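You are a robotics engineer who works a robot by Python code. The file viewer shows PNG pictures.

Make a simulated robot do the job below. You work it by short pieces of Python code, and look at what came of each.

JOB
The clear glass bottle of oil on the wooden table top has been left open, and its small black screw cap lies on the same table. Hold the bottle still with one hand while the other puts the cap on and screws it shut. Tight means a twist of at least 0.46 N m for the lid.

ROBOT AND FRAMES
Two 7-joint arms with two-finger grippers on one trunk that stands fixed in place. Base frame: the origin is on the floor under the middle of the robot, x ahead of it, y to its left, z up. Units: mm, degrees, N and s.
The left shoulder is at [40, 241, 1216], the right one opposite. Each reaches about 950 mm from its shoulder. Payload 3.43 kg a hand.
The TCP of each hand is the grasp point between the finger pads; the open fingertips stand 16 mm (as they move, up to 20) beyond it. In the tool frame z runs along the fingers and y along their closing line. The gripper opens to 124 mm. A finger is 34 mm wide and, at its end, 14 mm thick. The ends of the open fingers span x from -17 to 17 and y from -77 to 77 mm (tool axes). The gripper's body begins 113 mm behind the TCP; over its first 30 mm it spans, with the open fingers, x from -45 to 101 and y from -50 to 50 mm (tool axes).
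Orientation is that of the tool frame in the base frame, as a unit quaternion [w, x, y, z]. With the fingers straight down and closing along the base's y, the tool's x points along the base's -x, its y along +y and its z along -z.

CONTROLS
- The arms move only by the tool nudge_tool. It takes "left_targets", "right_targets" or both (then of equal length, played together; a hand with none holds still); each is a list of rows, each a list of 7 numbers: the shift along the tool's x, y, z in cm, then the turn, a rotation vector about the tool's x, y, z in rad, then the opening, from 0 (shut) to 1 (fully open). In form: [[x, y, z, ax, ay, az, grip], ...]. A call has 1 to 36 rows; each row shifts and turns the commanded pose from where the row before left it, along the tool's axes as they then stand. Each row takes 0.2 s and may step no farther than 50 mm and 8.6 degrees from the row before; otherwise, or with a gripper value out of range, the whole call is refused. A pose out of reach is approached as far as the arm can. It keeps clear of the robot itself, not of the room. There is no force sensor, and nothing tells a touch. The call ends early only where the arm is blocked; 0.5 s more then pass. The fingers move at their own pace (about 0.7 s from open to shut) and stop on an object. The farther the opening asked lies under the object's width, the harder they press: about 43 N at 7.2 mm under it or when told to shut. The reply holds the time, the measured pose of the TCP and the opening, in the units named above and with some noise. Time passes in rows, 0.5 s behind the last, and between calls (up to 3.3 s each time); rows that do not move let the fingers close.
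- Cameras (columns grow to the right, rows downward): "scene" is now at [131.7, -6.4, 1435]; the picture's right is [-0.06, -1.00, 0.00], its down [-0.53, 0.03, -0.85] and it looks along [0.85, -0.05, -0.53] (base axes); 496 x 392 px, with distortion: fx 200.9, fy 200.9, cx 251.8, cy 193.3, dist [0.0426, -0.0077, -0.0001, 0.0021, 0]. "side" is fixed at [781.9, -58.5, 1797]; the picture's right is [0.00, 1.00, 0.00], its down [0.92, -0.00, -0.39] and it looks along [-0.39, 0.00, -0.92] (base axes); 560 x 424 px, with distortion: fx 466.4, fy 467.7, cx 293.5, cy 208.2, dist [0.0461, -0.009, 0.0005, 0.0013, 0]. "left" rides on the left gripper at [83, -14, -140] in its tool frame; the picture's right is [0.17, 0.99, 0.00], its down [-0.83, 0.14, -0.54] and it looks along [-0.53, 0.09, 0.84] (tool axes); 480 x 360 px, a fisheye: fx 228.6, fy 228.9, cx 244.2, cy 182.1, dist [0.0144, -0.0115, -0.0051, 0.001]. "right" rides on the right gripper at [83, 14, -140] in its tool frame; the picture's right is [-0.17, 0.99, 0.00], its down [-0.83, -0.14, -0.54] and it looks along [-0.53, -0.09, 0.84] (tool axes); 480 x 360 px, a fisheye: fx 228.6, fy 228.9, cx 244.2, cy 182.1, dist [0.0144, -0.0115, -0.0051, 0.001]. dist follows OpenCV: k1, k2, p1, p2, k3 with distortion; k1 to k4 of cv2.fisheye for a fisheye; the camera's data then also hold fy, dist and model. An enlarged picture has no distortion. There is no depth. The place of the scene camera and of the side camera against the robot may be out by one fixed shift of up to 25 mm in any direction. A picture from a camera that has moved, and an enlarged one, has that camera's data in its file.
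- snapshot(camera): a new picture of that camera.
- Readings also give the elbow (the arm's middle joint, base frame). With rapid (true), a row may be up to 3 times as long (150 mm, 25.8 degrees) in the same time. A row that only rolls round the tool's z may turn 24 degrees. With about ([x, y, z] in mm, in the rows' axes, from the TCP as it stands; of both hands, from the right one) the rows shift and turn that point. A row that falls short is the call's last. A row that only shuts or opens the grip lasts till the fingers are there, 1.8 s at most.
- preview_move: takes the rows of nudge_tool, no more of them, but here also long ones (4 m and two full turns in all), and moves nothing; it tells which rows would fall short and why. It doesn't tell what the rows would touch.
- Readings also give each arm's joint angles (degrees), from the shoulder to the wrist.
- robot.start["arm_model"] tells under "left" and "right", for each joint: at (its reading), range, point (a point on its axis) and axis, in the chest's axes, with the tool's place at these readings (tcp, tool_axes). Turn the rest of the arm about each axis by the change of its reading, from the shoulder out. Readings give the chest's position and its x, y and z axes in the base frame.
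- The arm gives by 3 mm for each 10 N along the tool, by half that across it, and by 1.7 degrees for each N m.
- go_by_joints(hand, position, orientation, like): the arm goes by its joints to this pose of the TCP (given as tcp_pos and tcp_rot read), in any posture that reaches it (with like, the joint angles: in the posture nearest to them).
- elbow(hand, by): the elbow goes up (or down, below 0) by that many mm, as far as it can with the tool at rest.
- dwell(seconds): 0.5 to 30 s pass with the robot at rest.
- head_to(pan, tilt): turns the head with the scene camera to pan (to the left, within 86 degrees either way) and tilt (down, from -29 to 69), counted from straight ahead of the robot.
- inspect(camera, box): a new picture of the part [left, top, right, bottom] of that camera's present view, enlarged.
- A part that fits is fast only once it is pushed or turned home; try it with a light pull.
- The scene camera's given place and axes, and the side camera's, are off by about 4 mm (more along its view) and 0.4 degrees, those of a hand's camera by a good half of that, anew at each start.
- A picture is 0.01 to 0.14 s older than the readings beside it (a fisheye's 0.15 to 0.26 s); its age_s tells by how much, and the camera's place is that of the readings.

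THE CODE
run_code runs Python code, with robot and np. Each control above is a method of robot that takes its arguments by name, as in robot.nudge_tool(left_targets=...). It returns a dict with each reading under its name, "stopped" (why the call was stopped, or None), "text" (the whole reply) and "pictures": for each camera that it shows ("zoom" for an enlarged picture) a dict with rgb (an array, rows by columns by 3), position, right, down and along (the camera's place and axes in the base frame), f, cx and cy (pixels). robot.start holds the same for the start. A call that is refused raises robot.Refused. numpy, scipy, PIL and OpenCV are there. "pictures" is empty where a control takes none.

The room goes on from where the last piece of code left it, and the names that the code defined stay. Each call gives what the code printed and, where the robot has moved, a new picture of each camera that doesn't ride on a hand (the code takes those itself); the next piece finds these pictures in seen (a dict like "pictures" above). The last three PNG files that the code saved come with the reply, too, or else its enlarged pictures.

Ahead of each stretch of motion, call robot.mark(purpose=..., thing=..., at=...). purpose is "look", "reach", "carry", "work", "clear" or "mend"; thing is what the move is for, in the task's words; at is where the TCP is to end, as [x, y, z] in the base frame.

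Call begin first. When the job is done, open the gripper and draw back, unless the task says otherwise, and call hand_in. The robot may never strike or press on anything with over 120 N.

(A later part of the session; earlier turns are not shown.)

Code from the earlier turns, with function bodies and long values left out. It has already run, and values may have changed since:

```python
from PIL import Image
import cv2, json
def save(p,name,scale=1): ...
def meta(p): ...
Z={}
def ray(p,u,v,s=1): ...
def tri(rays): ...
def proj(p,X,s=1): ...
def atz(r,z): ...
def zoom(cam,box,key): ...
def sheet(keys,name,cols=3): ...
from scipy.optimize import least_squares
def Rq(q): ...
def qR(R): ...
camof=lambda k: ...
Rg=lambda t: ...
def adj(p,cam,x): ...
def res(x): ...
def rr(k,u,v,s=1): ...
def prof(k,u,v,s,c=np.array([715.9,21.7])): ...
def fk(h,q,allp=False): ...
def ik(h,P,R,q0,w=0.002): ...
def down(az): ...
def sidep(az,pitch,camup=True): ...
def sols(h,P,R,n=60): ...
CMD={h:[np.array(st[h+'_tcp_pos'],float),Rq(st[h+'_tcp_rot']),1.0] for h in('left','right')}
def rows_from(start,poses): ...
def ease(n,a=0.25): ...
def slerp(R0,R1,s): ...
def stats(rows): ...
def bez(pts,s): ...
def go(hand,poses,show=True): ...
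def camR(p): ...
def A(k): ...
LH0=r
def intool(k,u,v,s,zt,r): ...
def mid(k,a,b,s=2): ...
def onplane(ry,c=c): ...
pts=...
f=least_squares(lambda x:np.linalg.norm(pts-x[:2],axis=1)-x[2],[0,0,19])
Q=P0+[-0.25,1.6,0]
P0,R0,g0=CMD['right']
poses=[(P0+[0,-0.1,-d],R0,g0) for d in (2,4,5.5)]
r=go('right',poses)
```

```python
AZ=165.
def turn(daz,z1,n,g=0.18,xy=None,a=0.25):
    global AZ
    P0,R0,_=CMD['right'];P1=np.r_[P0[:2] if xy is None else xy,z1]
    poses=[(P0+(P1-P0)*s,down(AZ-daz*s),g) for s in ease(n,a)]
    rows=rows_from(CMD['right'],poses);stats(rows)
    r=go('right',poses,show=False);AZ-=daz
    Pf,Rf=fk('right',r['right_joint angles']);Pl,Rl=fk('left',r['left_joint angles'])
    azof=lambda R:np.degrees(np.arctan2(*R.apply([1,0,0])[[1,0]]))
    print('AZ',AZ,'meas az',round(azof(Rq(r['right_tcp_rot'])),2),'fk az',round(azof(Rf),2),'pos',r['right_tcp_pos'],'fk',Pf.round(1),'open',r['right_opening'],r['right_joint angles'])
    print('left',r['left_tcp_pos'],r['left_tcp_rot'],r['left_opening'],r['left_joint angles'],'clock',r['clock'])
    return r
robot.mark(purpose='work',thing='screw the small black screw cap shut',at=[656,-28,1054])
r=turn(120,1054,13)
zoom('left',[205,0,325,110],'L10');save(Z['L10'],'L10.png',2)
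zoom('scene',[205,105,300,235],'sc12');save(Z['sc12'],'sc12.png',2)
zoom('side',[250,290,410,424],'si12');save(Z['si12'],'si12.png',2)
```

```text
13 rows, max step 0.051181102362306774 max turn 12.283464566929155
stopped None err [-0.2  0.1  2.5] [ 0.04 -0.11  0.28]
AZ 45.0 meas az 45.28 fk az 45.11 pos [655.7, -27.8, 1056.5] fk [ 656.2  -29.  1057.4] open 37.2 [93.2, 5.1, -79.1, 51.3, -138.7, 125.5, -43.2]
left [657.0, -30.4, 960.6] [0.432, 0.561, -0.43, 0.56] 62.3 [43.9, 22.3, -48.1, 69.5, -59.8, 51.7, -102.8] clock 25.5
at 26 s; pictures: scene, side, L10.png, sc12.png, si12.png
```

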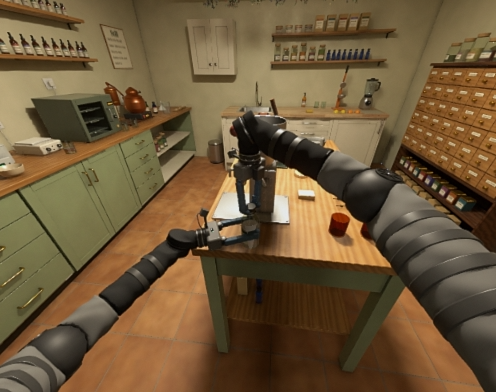

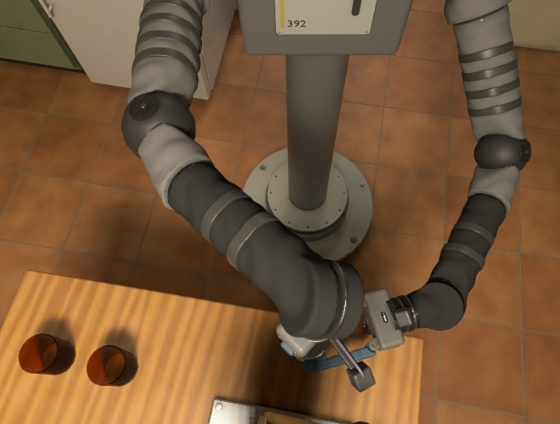

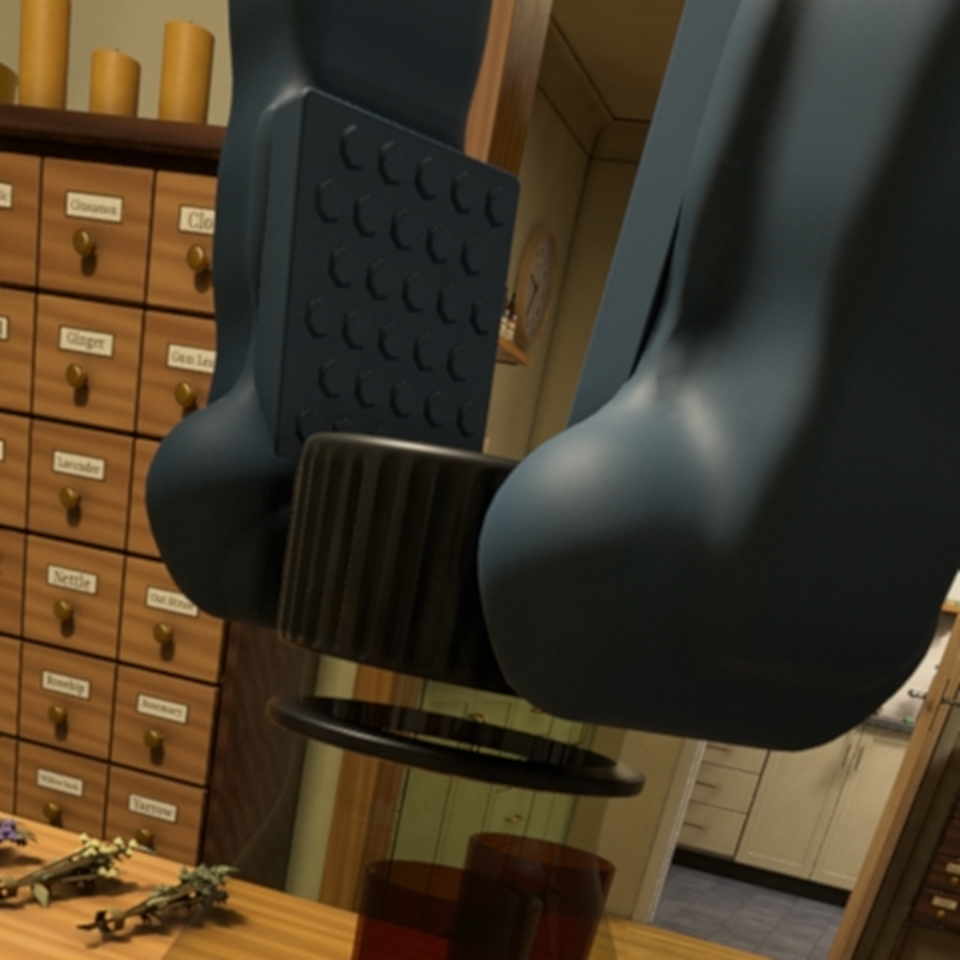

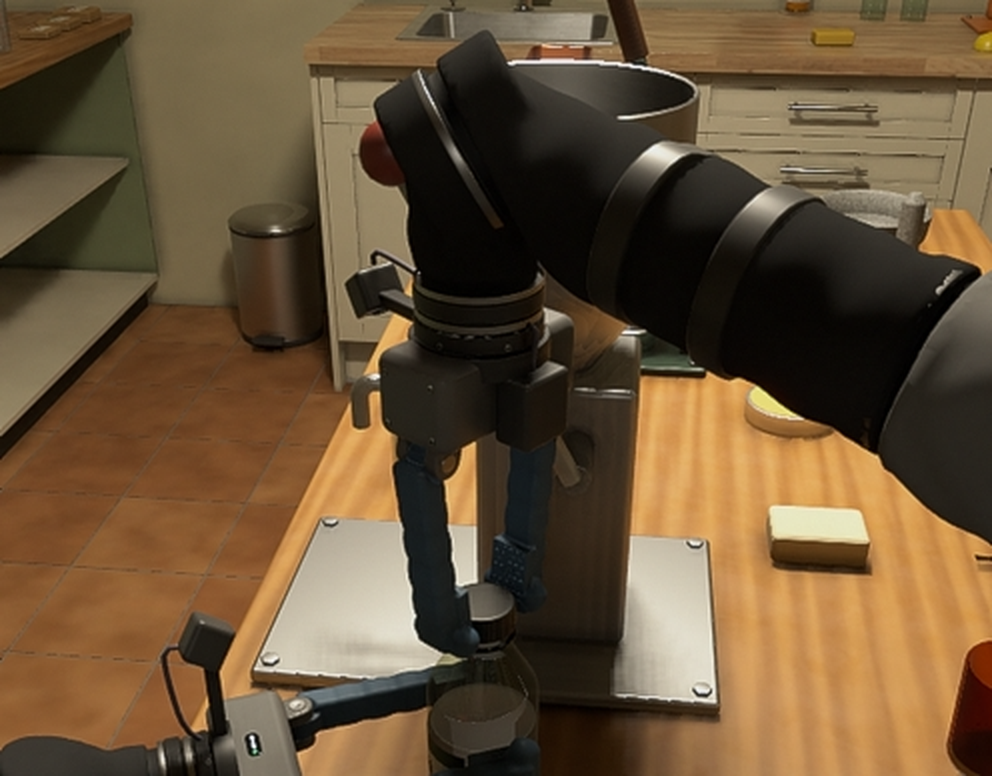

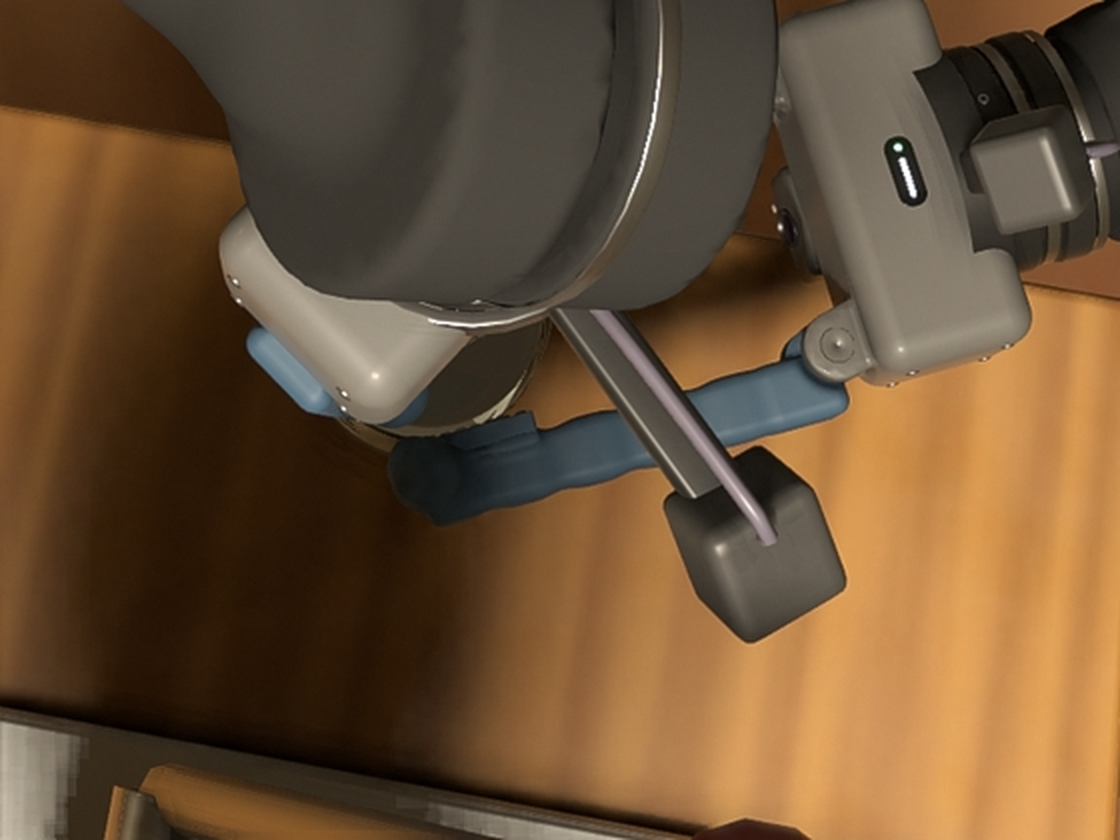

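```python
cc=np.array([656,-28.5])
for u,v in((750,642),(846,585)):
    print([(z,round(float(np.linalg.norm(atz(rr('si12',u,v,2),z)[:2]-cc)),1)) for z in(1195,1205,1215)])
zoom('left',[60,0,200,80],'L11');save(Z['L11'],'L11.png',2)
Z['R8']=robot.snapshot(camera='right')['pictures']['right'];save(Z['R8'],'R8.png',2)
# rod from the first scene picture, in the plane through its root and the knob
root=np.array([777.1,-92.6,1056.4]);knob=np.array([792.3,13,1262.9])
for t in np.linspace(0.5,1,6):
    X=root+(knob-root)*t;print(X.round(0),round(np.linalg.norm(X[:2]-cc),1))
print('rod dia',np.linalg.norm(np.cross(rr('scp',402,300,2)[1],rr('scp',422,291,2)[1]))*700)
print(proj(A('L11'),[root,root+(knob-root)*0.15],2))
```

```text
[(1195, 104.6), (1205, 104.2), (1215, 103.8)]
[(1195, 107.5), (1205, 106.7), (1215, 106.0)]
[ 785.  -40. 1160.] 129.2
[ 786.  -29. 1180.] 130.2
[ 788.  -19. 1201.] 132.1
[ 789.   -8. 1222.] 134.8
[ 791.    2. 1242.] 138.3
[ 792.   13. 1263.] 142.5
rod dia 15.410198071757922
[[836.3280943  659.97896467]
 [788.67804531 520.06684434]]
at 26 s; pictures: L11.png, R8.png
```

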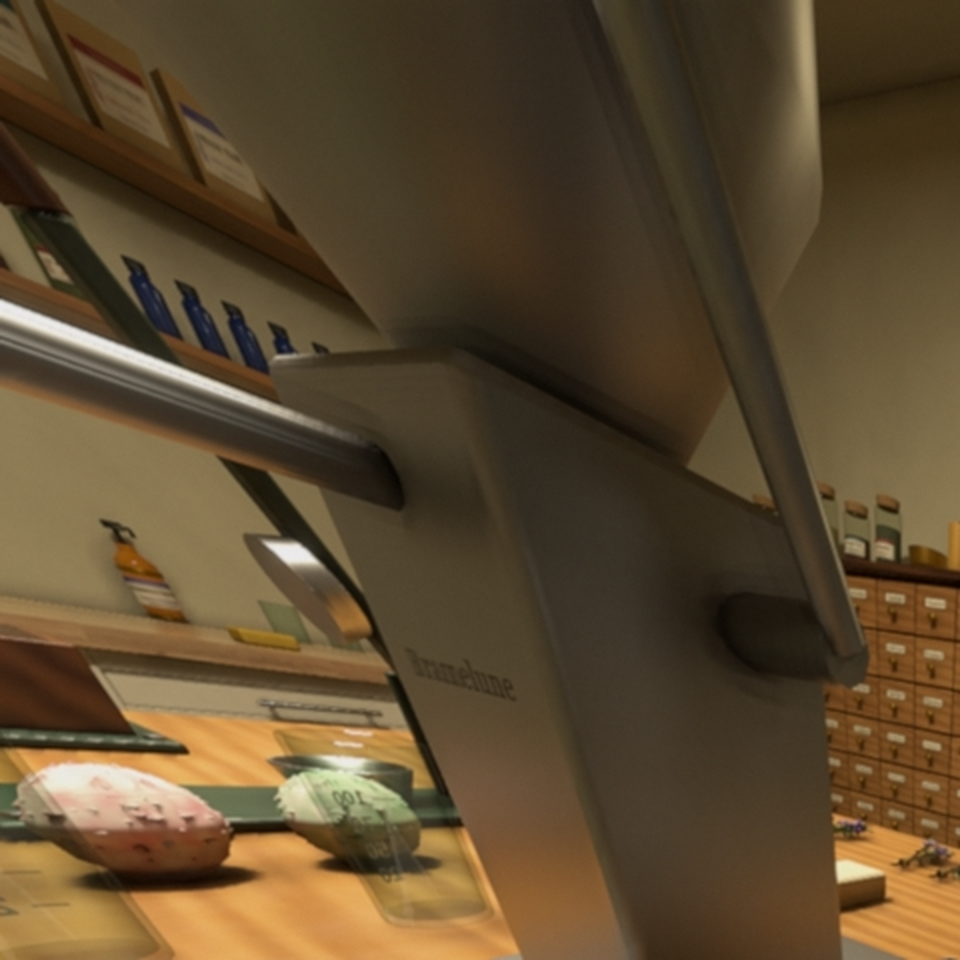

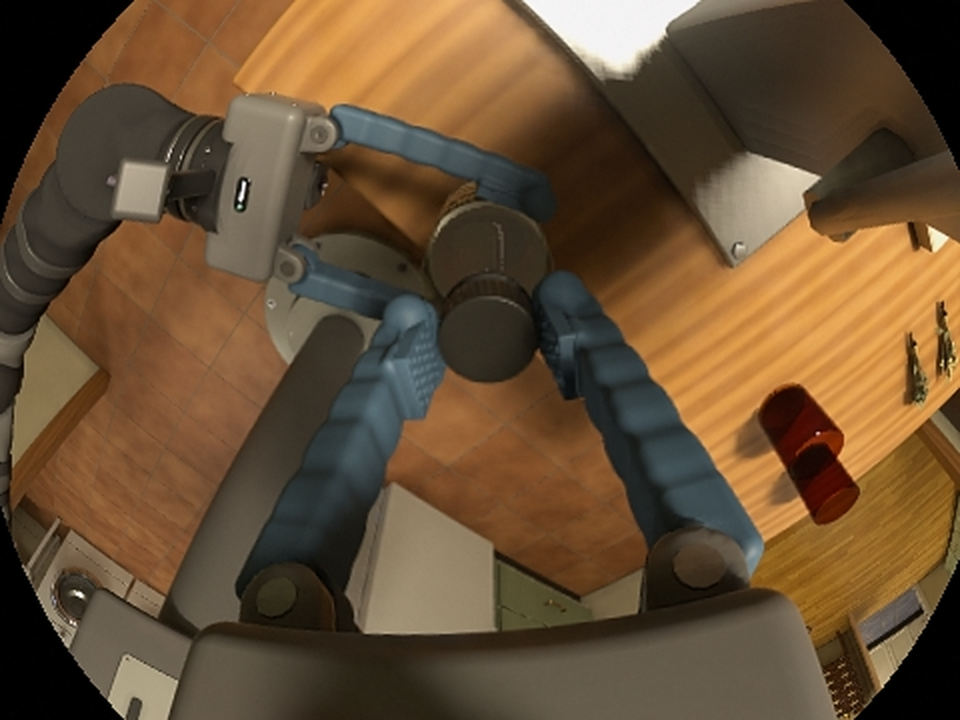

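```python
def plane(k,a,b,s=2):
    o,d1=rr(k,*a,s);_,d2=rr(k,*b,s);n=np.cross(d1,d2);n/=np.linalg.norm(n);return n,n@o
pl=[plane('L11',(843,645),(640,5)),plane('scp',(474,411),(345,180)),plane('R8',(818,214),(950,191))]
for z in(1060,1160,1180,1200,1220,1263):
    out=[]
    for idx in([0,1],[1,2],[0,1,2]):
        M=np.array([pl[i][0][:2] for i in idx]);b=np.array([pl[i][1]-pl[i][0][2]*z for i in idx])
        xy=np.linalg.lstsq(M,b,rcond=None)[0];out.append((xy.round(0),round(float(np.linalg.norm(xy-cc)),1)))
    print(z,out)
P0,R0,_=CMD['right']
print(robot.preview_move(right_targets=[[0,0,0.02,0,0,np.radians(14),0.18]]*15)['text'])
```

```text
1060 [(array([774., -93.]), 134.2), (array([775., -93.]), 135.3), (array([774., -93.]), 134.4)]
1160 [(array([779., -41.]), 123.9), (array([777., -41.]), 121.6), (array([779., -41.]), 123.4)]
1180 [(array([780., -30.]), 124.4), (array([777., -31.]), 121.3), (array([780., -31.]), 123.6)]
1200 [(array([781., -20.]), 125.8), (array([778., -21.]), 121.9), (array([781., -21.]), 124.8)]
1220 [(array([783.,  -9.]), 128.0), (array([778., -10.]), 123.4), (array([781., -10.]), 126.8)]
1263 [(array([785.,  13.]), 135.4), (array([779.,  12.]), 129.3), (array([783.,  12.]), 133.6)]
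every row is in reach
at 26 s; pictures: scene, side
```

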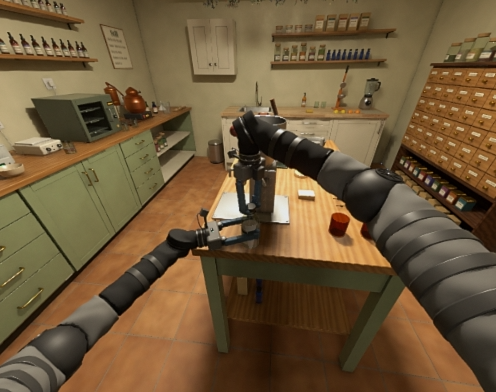

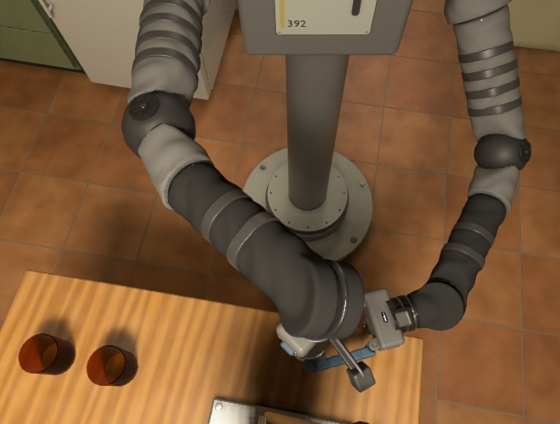

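```python
zoom('side',[255,365,385,424],'si13');save(Z['si13'],'si13.png',2)
im=np.array(Image.open('si13.png')).copy()
a=np.radians(np.linspace(-50,50,60))
for z,col in((1185,(0,255,0)),(1212,(0,255,255))):
    for u,v in proj(A('si13'),np.c_[cc[0]+107*np.cos(a),cc[1]+107*np.sin(a),np.full(60,z)],2): cv2.circle(im,(int(u),int(v)),1,col,-1)
for t in np.linspace(0,1,21):
    u,v=proj(A('si13'),root+(knob-root)*t+[-7.5,0,0],2)[0];cv2.circle(im,(int(u),int(v)),2,(255,0,0),-1)
Image.fromarray(im).save('si13.png')
```

```text
at 26 s; pictures: si13.png
```

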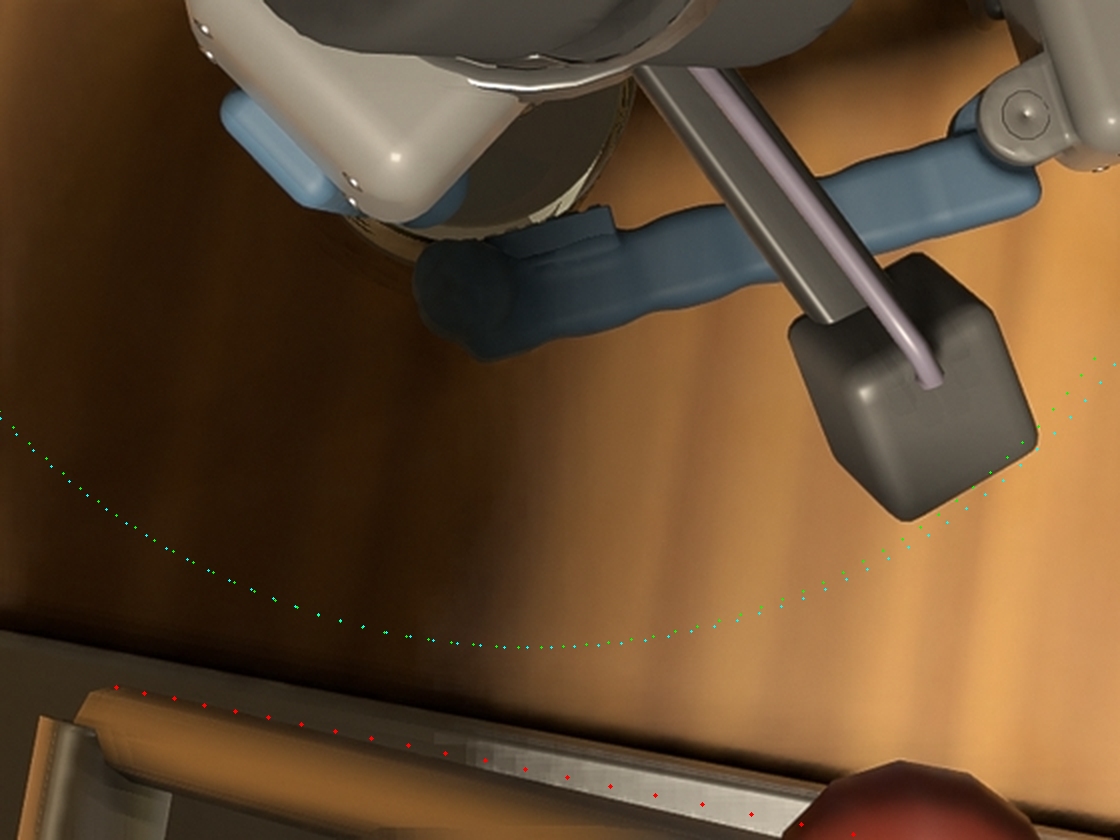

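```python
robot.mark(purpose='work',thing='screw the small black screw cap shut',at=[656,-28,1053])
r=turn(140,1052.7,14)
zoom('right',[170,100,320,250],'R9');save(Z['R9'],'R9.png',2)
zoom('left',[205,0,325,110],'L12');save(Z['L12'],'L12.png',2)
```

```text
14 rows, max step 0.1229729729730025 max turn 13.243243243243251
stopped None err [-0.9  0.   2.9] [-0.25 -0.07  1.27]
AZ -95.0 meas az -93.73 fk az -93.63 pos [655.1, -27.9, 1055.6] fk [ 655.3  -28.7 1055.1] open 37.2 [92.1, 5.0, -77.1, 51.7, -141.7, 127.0, 94.8]
left [656.5, -30.5, 960.7] [0.437, 0.556, -0.434, 0.557] 62.3 [44.3, 22.1, -48.2, 68.4, -59.7, 53.4, -103.9] clock 28.8
at 29 s; pictures: scene, side, R9.png, L12.png
```

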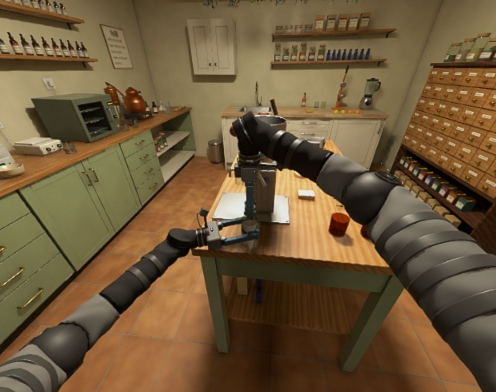

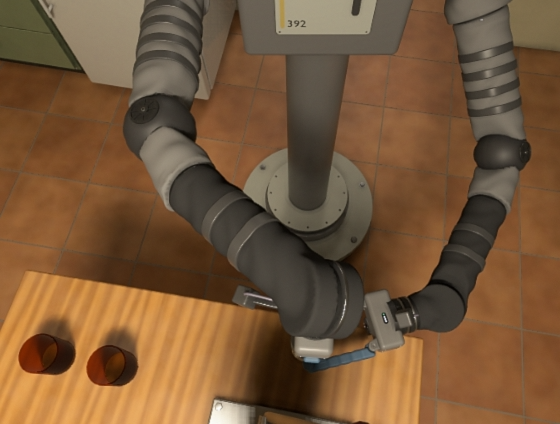

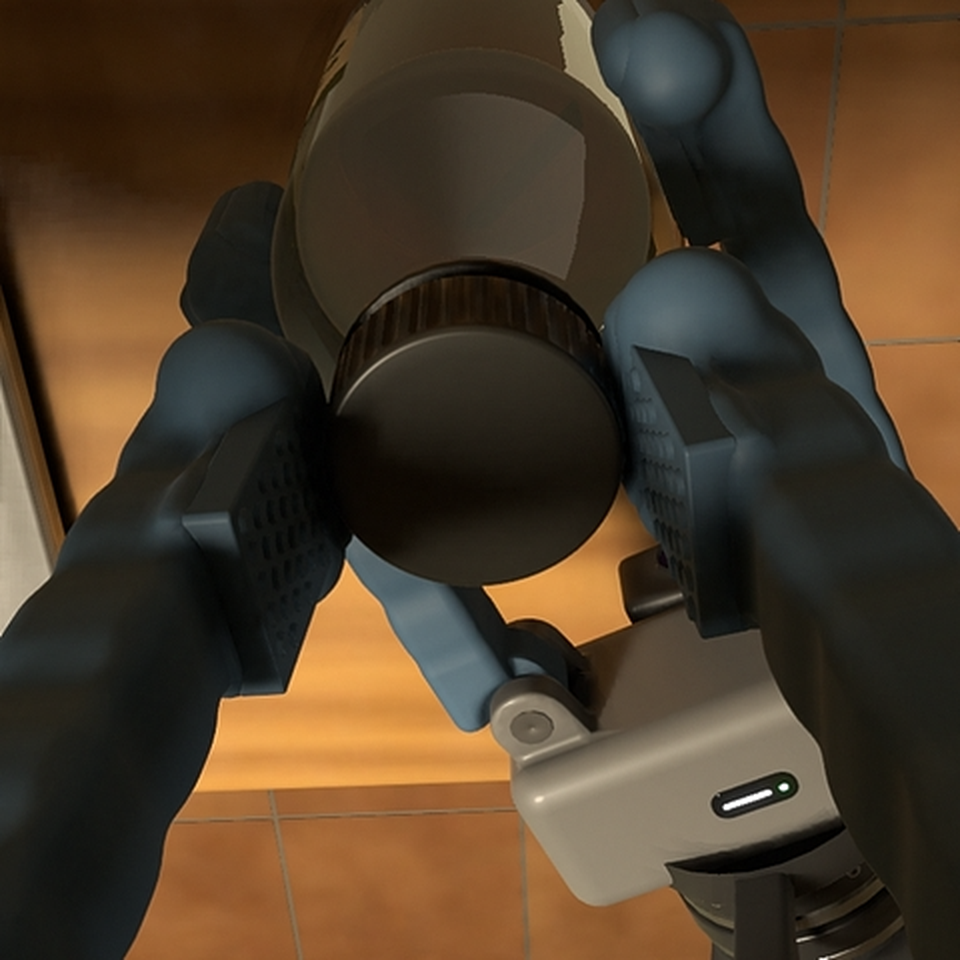

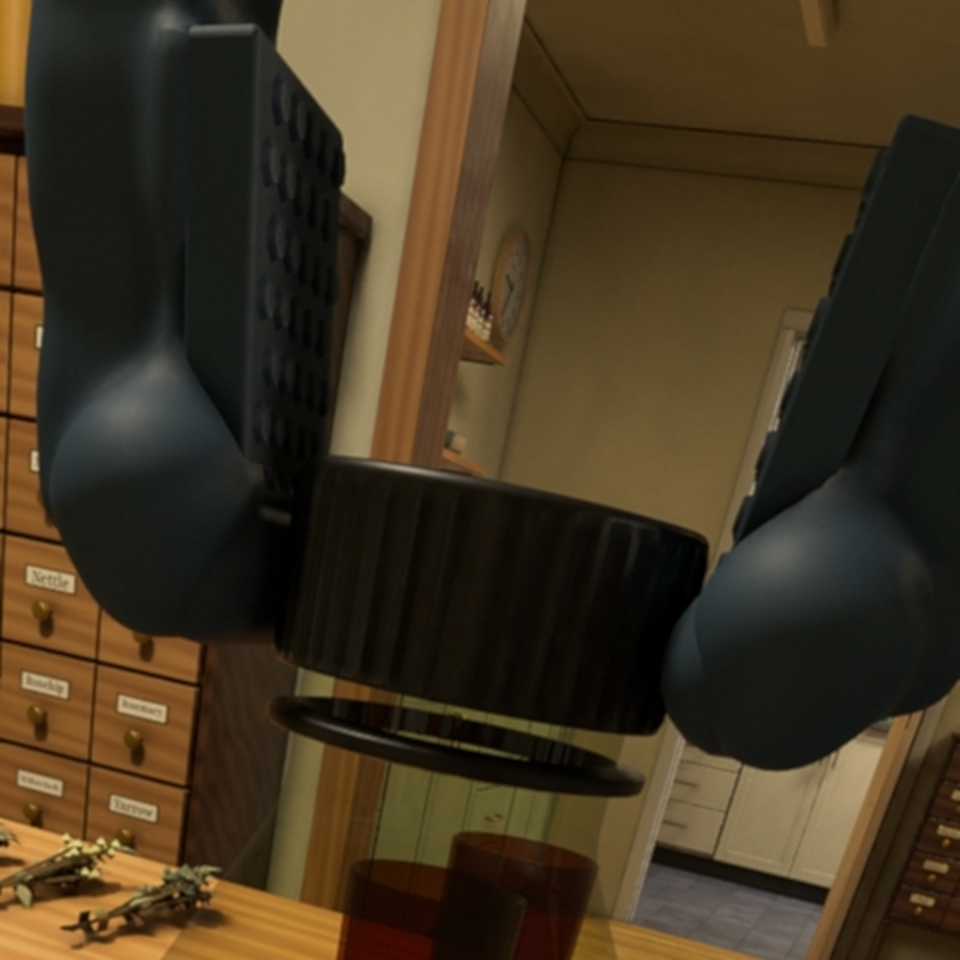

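```python
print('left twist',np.degrees((Rq(r['left_tcp_rot'])*Rq(LH0['left_tcp_rot']).inv()).as_rotvec()).round(2))
zoom('left',[205,0,325,110],'L13');zoom('right',[170,100,320,250],'R10')
for k in('L10','L12','L13'): print(k,round(np.degrees(np.arctan2(Z[k]['along'][1],Z[k]['along'][0])),2))
for k in('R9','R10'): print(k,round(np.degrees(np.arctan2(Z[k]['along'][1],Z[k]['along'][0])),2))
def shift(a,b,box):
    g=lambda k:cv2.cvtColor(Z[k]['rgb'],cv2.COLOR_RGB2GRAY)
    x0,y0,x1,y1=box;m=cv2.matchTemplate(g(b),g(a)[y0:y1,x0:x1],cv2.TM_CCOEFF_NORMED);_,v,_,(x,y)=cv2.minMaxLoc(m)
    d0=ray(Z[a],(x0+x1)/2,(y0+y1)/2)[1];d1=ray(Z[a],(x0+x1)/2+x-x0,(y0+y1)/2+y-y0)[1]
    return x-x0,y-y0,round(v,2),round(np.degrees(np.arctan2(d1[1],d1[0])-np.arctan2(d0[1],d0[0])),2)
print('background shift',shift('L7','L13',(345,395,420,440)),shift('L7','L12',(345,395,420,440)),shift('L7','L10',(345,395,420,440)))
for n,u,v in[('botL',277,655),('botR',664,722),('topR',708,541),('ringL',269,708),('ringR',645,782)]: print(n,onplane(rr('L12',u,v,2)))
Z['L14']=robot.snapshot(camera='left')['pictures']['left']
Image.fromarray(np.hstack([Z['L4']['rgb'][30:290,160:330],Z['L14']['rgb'][30:290,160:330]])).resize((1020,780),Image.LANCZOS).save('lab.png')
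Image.fromarray((255*(np.hstack([Z[k]['rgb'][120:220,150:330] for k in('R5','R7','R9','R10')])/255.)**0.5).astype('uint8')).resize((1800,250),Image.LANCZOS).save('ribs.png')
save(Z['L13'],'L13.png',2)
```

```text
left twist [-0.19  0.15 -0.97]
L10 -81.22
L12 -82.24
L13 -82.24
R9 76.75
R10 76.75
background shift (-11, -2, 0.99, np.float64(0.86)) (-11, -2, 0.99, np.float64(0.86)) (-1, -1, 1.0, np.float64(0.1))
botL (16.57, np.float64(1036.11))
botR (-21.3, np.float64(1037.01))
topR (-20.68, np.float64(1051.71))
ringL (16.66, np.float64(1031.48))
ringR (-21.11, np.float64(1031.62))
at 29 s; pictures: lab.png, ribs.png, L13.png
```

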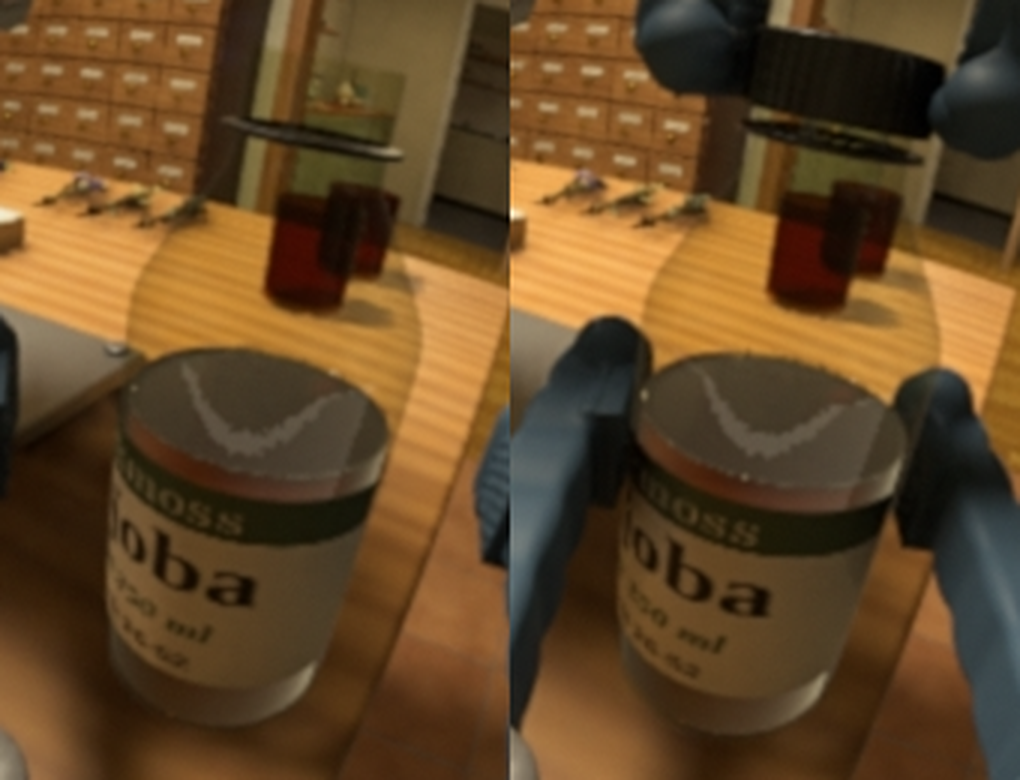

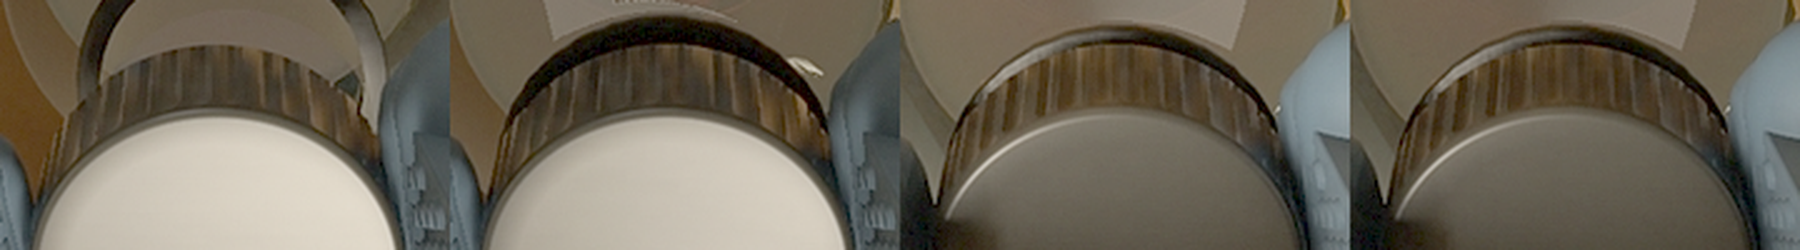

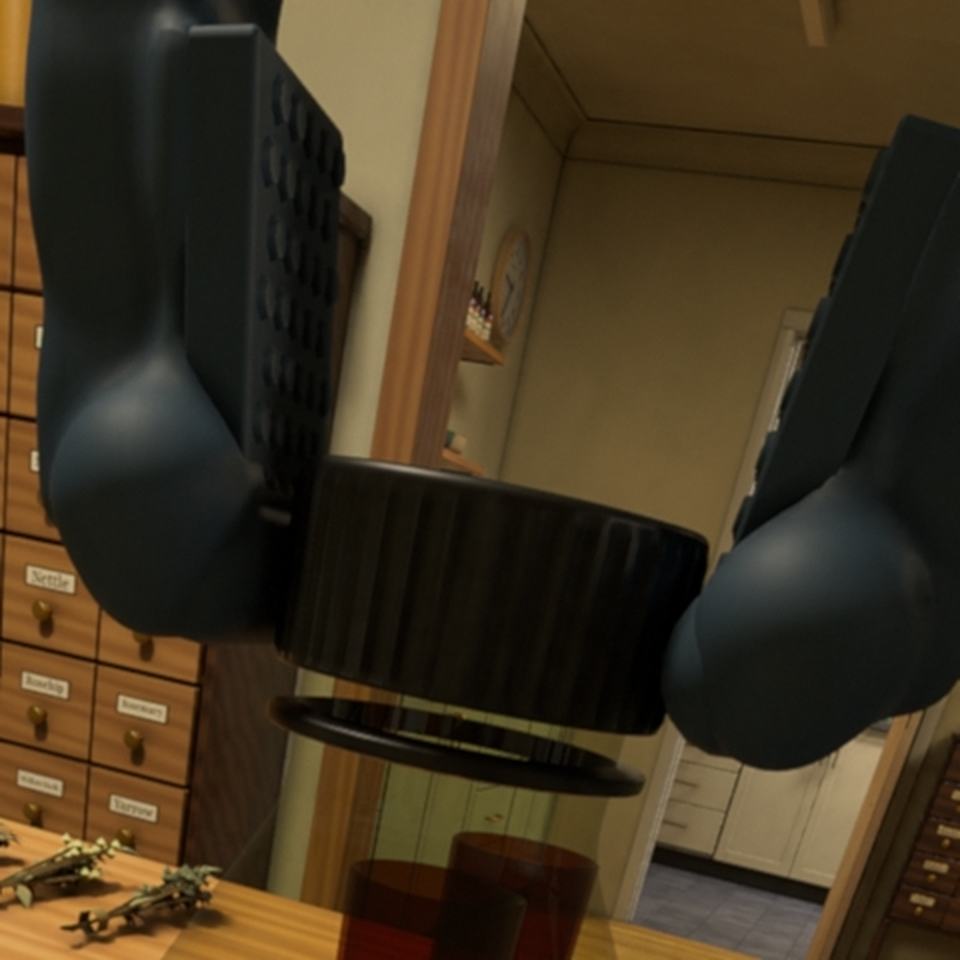

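```python
robot.mark(purpose='work',thing='screw the small black screw cap shut',at=[656,-28,1053])
r=turn(6,1052.7,3,a=0.1)
print('left twist',np.degrees((Rq(r['left_tcp_rot'])*Rq(LH0['left_tcp_rot']).inv()).as_rotvec()).round(2))
zoom('right',[170,100,320,250],'R11');zoom('left',[205,0,325,110],'L15')
print('background shift',shift('L7','L15',(345,395,420,440)))
Image.fromarray((255*(np.vstack([Z[k]['rgb'][120:220,150:330] for k in('R10','R11')])/255.)**0.5).astype('uint8')).resize((900,1000),Image.LANCZOS).save('ribs.png')
Image.fromarray((255*(np.vstack([Z[k]['rgb'][220:410,110:390] for k in('L13','L15')])/255.)**0.5).astype('uint8')).resize((840,1140),Image.LANCZOS).save('ribsL.png')
```

```text
3 rows, max step 0.0 max turn 2.0000000000000075
stopped None err [-0.7 -0.3  2.5] [-0.23  0.1   1.18]
AZ -101.0 meas az -99.82 fk az -99.62 pos [655.3, -28.2, 1055.2] fk [ 655.7  -27.6 1055.8] open 36.6 [92.8, 4.9, -78.5, 51.3, -139.6, 125.9, 101.4]
left [656.5, -30.6, 960.6] [0.436, 0.557, -0.436, 0.557] 62.3 [44.4, 22.1, -48.3, 68.4, -59.7, 53.4, -103.8] clock 29.7
left twist [ 0.05  0.06 -0.99]
background shift (-13, -4, 1.0, np.float64(1.06))
at 30 s; pictures: scene, side, ribs.png, ribsL.png
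```

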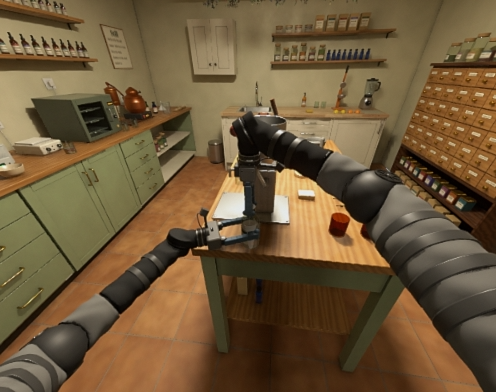

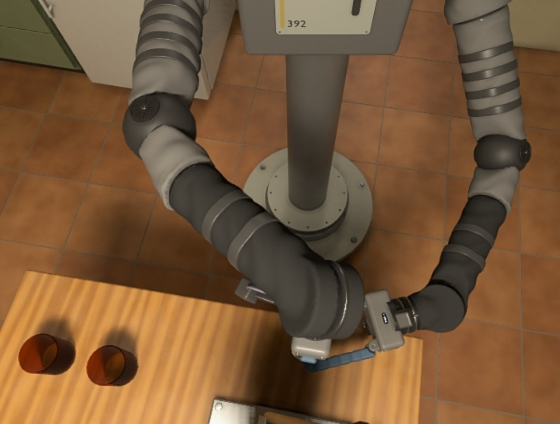

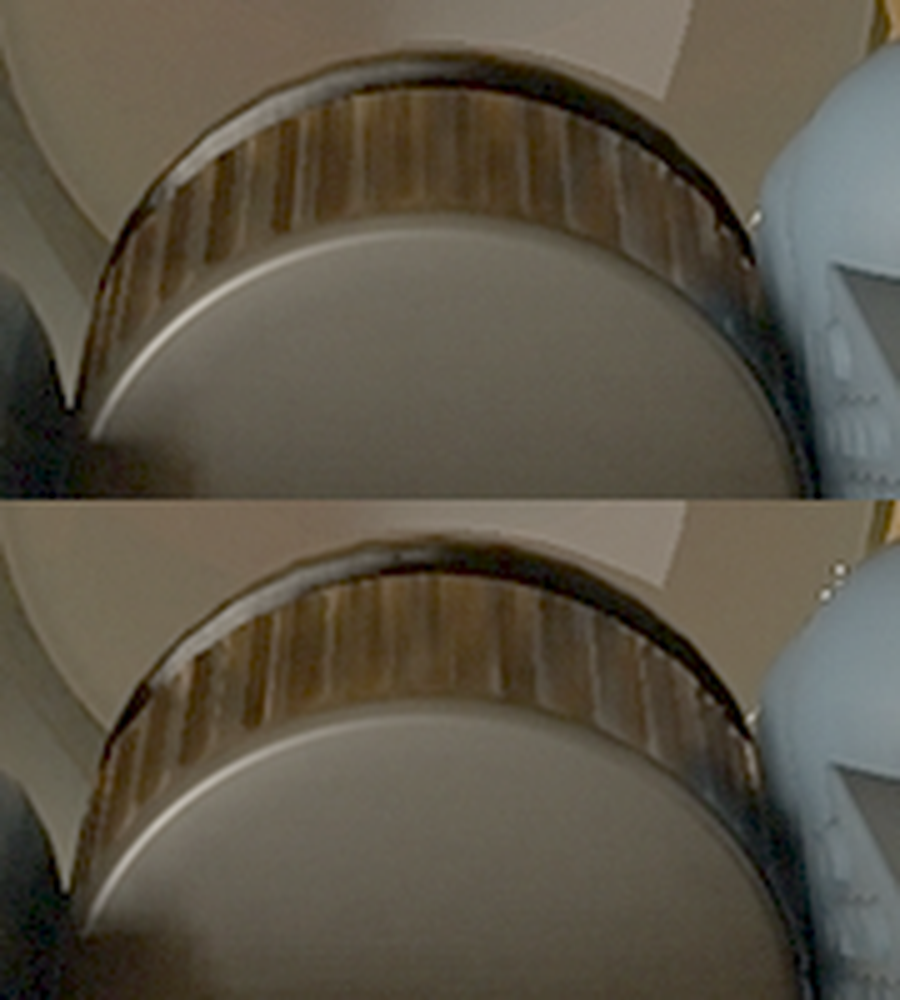

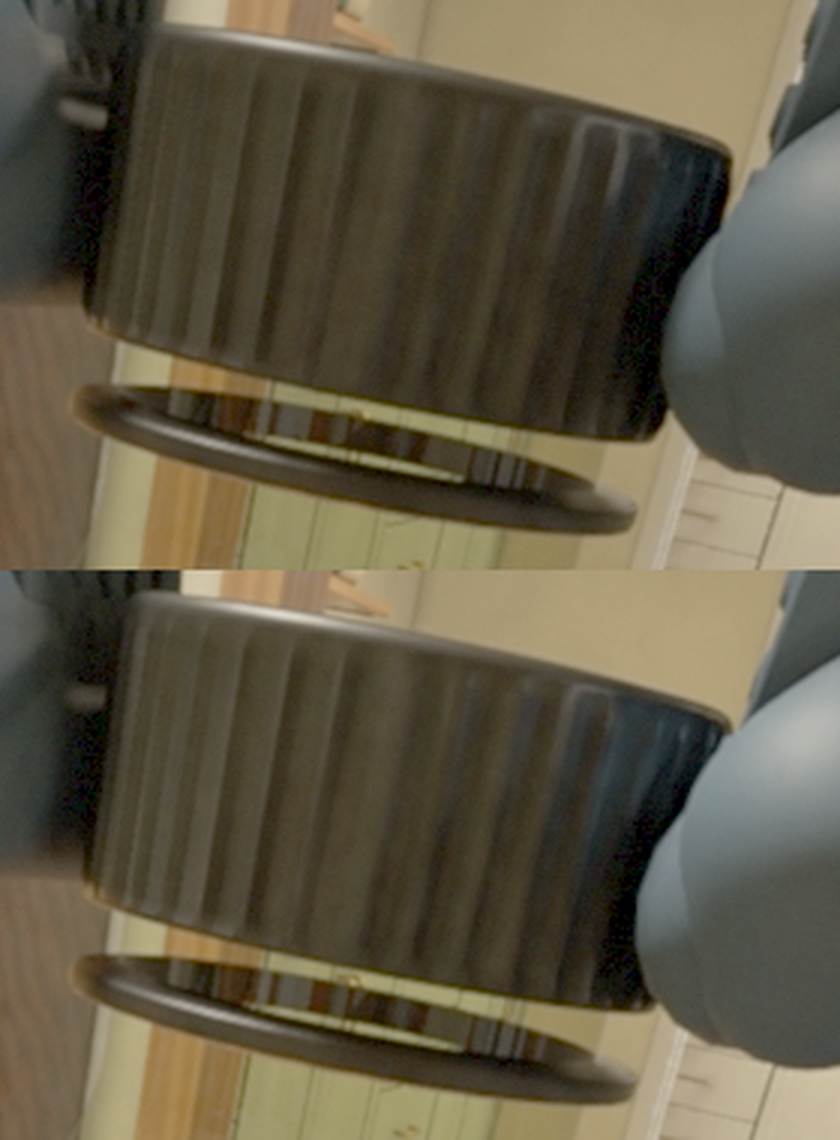

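```python
P0,R0,_=CMD['right'];P1=P0+[0,0,2.5];E=np.array([550,-170,1170.])
poses=[(P1,R0,0.55),(P1,R0,0.55),(P1,R0,0.55)]+[(bez([P1,P1+[0,0,90],E+[45,60,0],E],s),R0,float(0.55+0.45*s)) for s in ease(12,0.35)]
rows=rows_from(CMD['right'],poses);stats(rows)
for p in poses: print(p[0].round(0),end=' ')
pv=robot.preview_move(right_targets=rows)['text'];print(pv)
if 'every row is in reach' in pv:
    robot.mark(purpose='clear',thing='small black screw cap',at=[550,-170,1170])
    r=go('right',poses)
    print('left twist',np.degrees((Rq(r['left_tcp_rot'])*Rq(LH0['left_tcp_rot']).inv()).as_rotvec()).round(2))
    zoom('left',[205,0,325,110],'L16');save(Z['L16'],'L16.png',2)
    print('background shift',shift('L7','L16',(345,395,420,440)))
    zoom('scene',[228,195,272,255],'sc16');save(Z['sc16'],'sc16.png',2)
```

```text
15 rows, max step 31.34909759897186 max turn 0.0
[ 656.  -28. 1055.] [ 656.  -28. 1055.] [ 656.  -28. 1055.] [ 656.  -28. 1059.] [ 655.  -29. 1071.] [ 653.  -32. 1089.] [ 646.  -41. 1110.] [ 635.  -57. 1131.] [ 620.  -76. 1146.] [ 603.  -99. 1158.] [ 585. -124. 1165.] [ 569. -144. 1168.] [ 558. -159. 1170.] [ 552. -167. 1170.] [ 550. -170. 1170.] every row is in reach
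clock: 33.2
left_tcp_pos: [656.7, -30.5, 960.6]
left_tcp_rot: [0.431, 0.561, -0.431, 0.561]
left_opening: 62.3
left_joint angles: [43.8, 22.4, -48.1, 69.7, -59.8, 51.5, -102.6]
left_elbow: [294.1, 361.1, 980.0]
right_tcp_pos: [548.8, -170.4, 1168.7]
right_tcp_rot: [0.002, -0.635, 0.772, 0.002]
right_opening: 123.0
right_joint angles: [103.8, 33.0, -78.6, 86.6, -133.0, 140.4, 103.5]
right_elbow: [354.1, -413.0, 1299.0]
right joints allow a turn about the tool's z of: [80.0, -280.0]
chest position: [-0.1, -0.2, 1216.5]
chest axes: [[1.0, 0.0001, 0.0001], [-0.0001, 1.0, 0.0], [-0.0001, 0.0, 1.0]]
head pan, tilt: [-3.3, 31.9]
stopped None err [-1.2 -0.4 -1.3] [ 0.32 -0.03 -0.12]
left twist [0.05 0.06 0.05]
background shift (0, -1, 1.0, np.float64(0.02))
at 33 s; pictures: scene, side, L16.png, sc16.png
```

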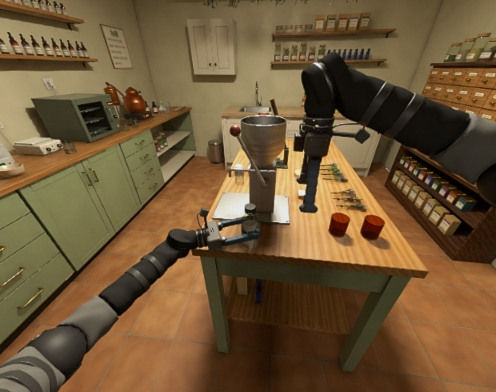

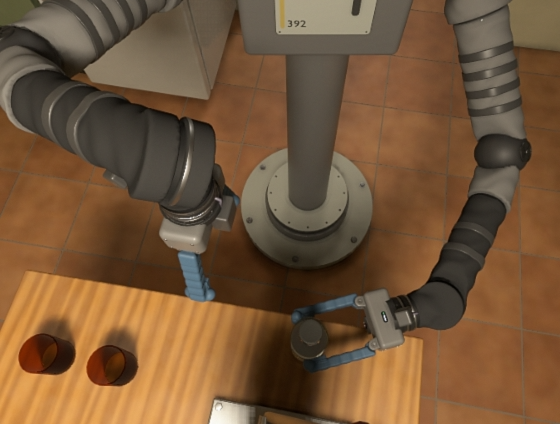

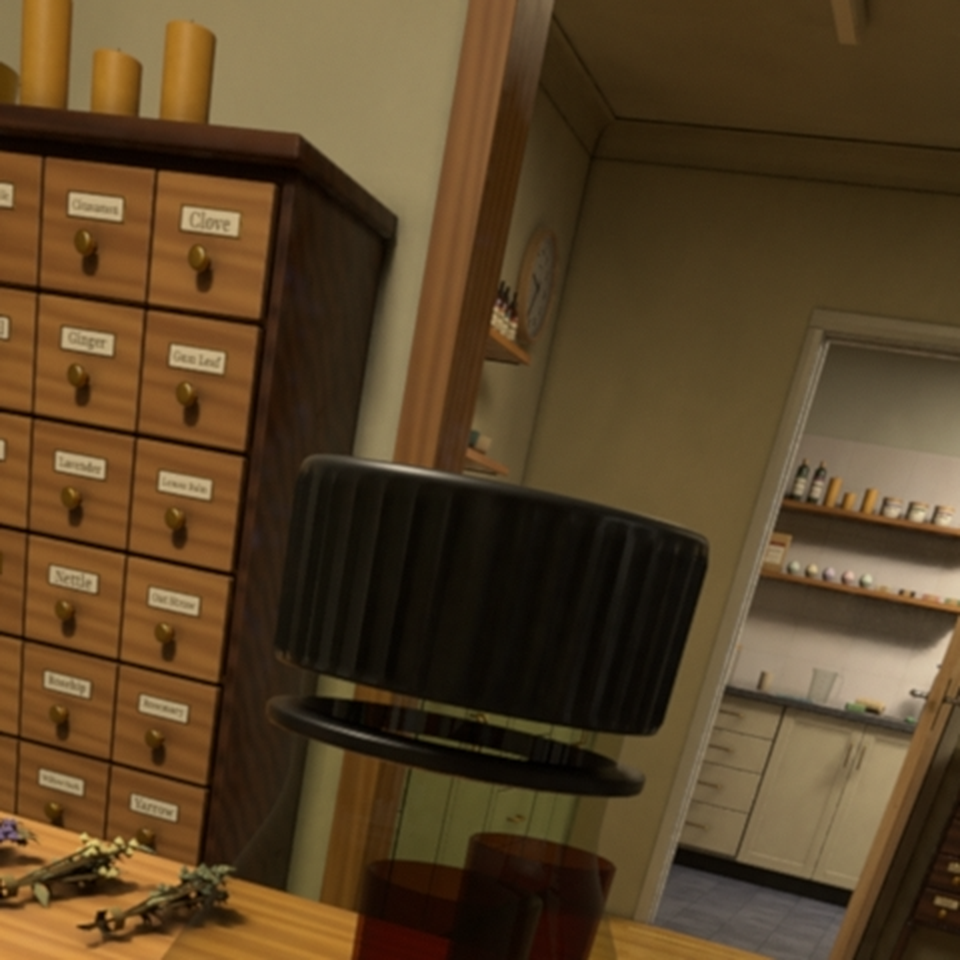

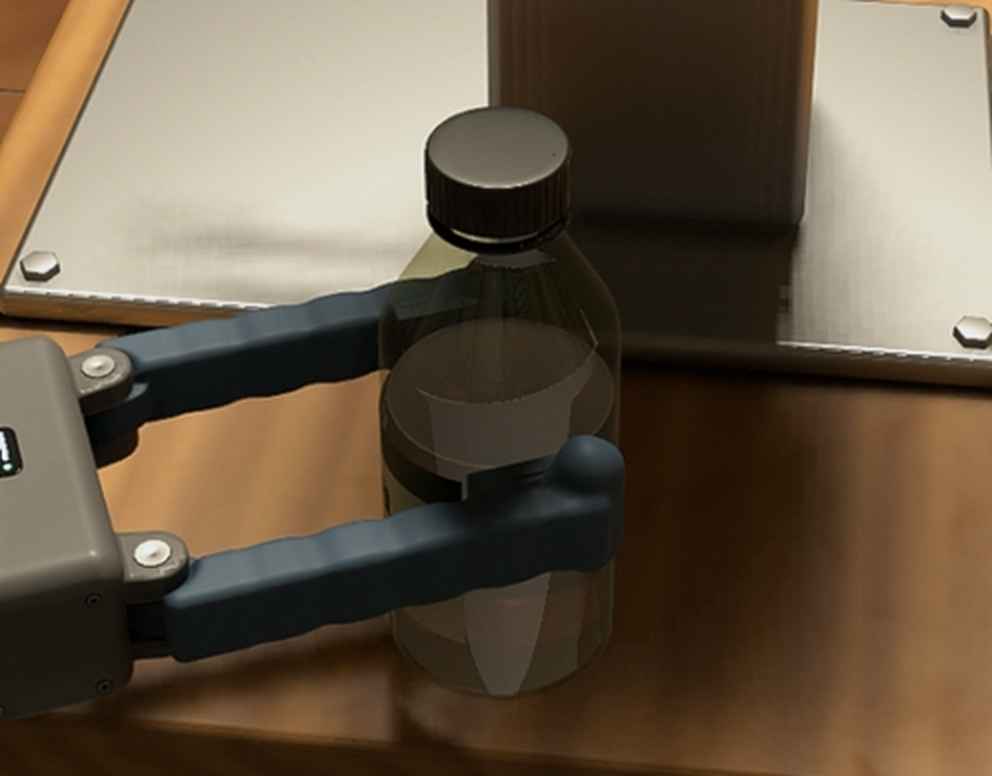

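```python
P0,R0,_=CMD['left'];zz=R0.apply([0,0,1]);E=P0-150*zz+[-35,0,45]
poses=[(P0,R0,1.0)]+[(bez([P0,P0-90*zz,E],s),R0,1.0) for s in ease(10,0.35)]
rows=rows_from(CMD['left'],poses);stats(rows)
pv=robot.preview_move(left_targets=rows)['text'];print(pv)
if 'every row is in reach' in pv:
    robot.mark(purpose='clear',thing='clear glass bottle of oil',at=[float(v) for v in E.round(0)])
    r=go('left',poses)
    zoom('scene',[190,100,350,260],'sc17');save(Z['sc17'],'sc17.png',2)
    zoom('side',[270,305,350,375],'si17');save(Z['si17'],'si17.png',2)
    u,v=proj(robot.snapshot(camera='left')['pictures']['left'],[656,-29,975])[0]
    zoom('left',[int(u-65),max(0,int(v-75)),int(u+65),int(v+85)],'L17');save(Z['L17'],'L17.png',2)
```

```text
11 rows, max step 26.078197416063993 max turn 0.0
every row is in reach
clock: 36.5
left_tcp_pos: [581.8, 114.8, 1005.7]
left_tcp_rot: [0.431, 0.562, -0.43, 0.56]
left_opening: 123.6
left_joint angles: [34.5, 45.3, -40.7, 91.2, -53.1, 54.6, -99.6]
left_elbow: [212.2, 486.5, 1005.7]
right_tcp_pos: [549.0, -170.8, 1169.0]
right_tcp_rot: [0.001, -0.635, 0.772, 0.002]
right_opening: 123.0
right_joint angles: [103.8, 33.0, -78.6, 86.5, -133.0, 140.4, 103.4]
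right_elbow: [354.1, -413.0, 1299.0]
left joints allow a turn about the tool's z of: [80.0, -340.0]
chest position: [0.0, -0.2, 1216.5]
chest axes: [[1.0, 0.0, 0.0], [0.0, 1.0, 0.0], [0.0, 0.0, 1.0]]
head pan, tilt: [-3.3, 31.9]
stopped None err [-0.8 -0.9 -0.3] [ 0.03  0.18 -0.  ]
at 36 s; pictures: scene, side, sc17.png, si17.png, L17.png
```

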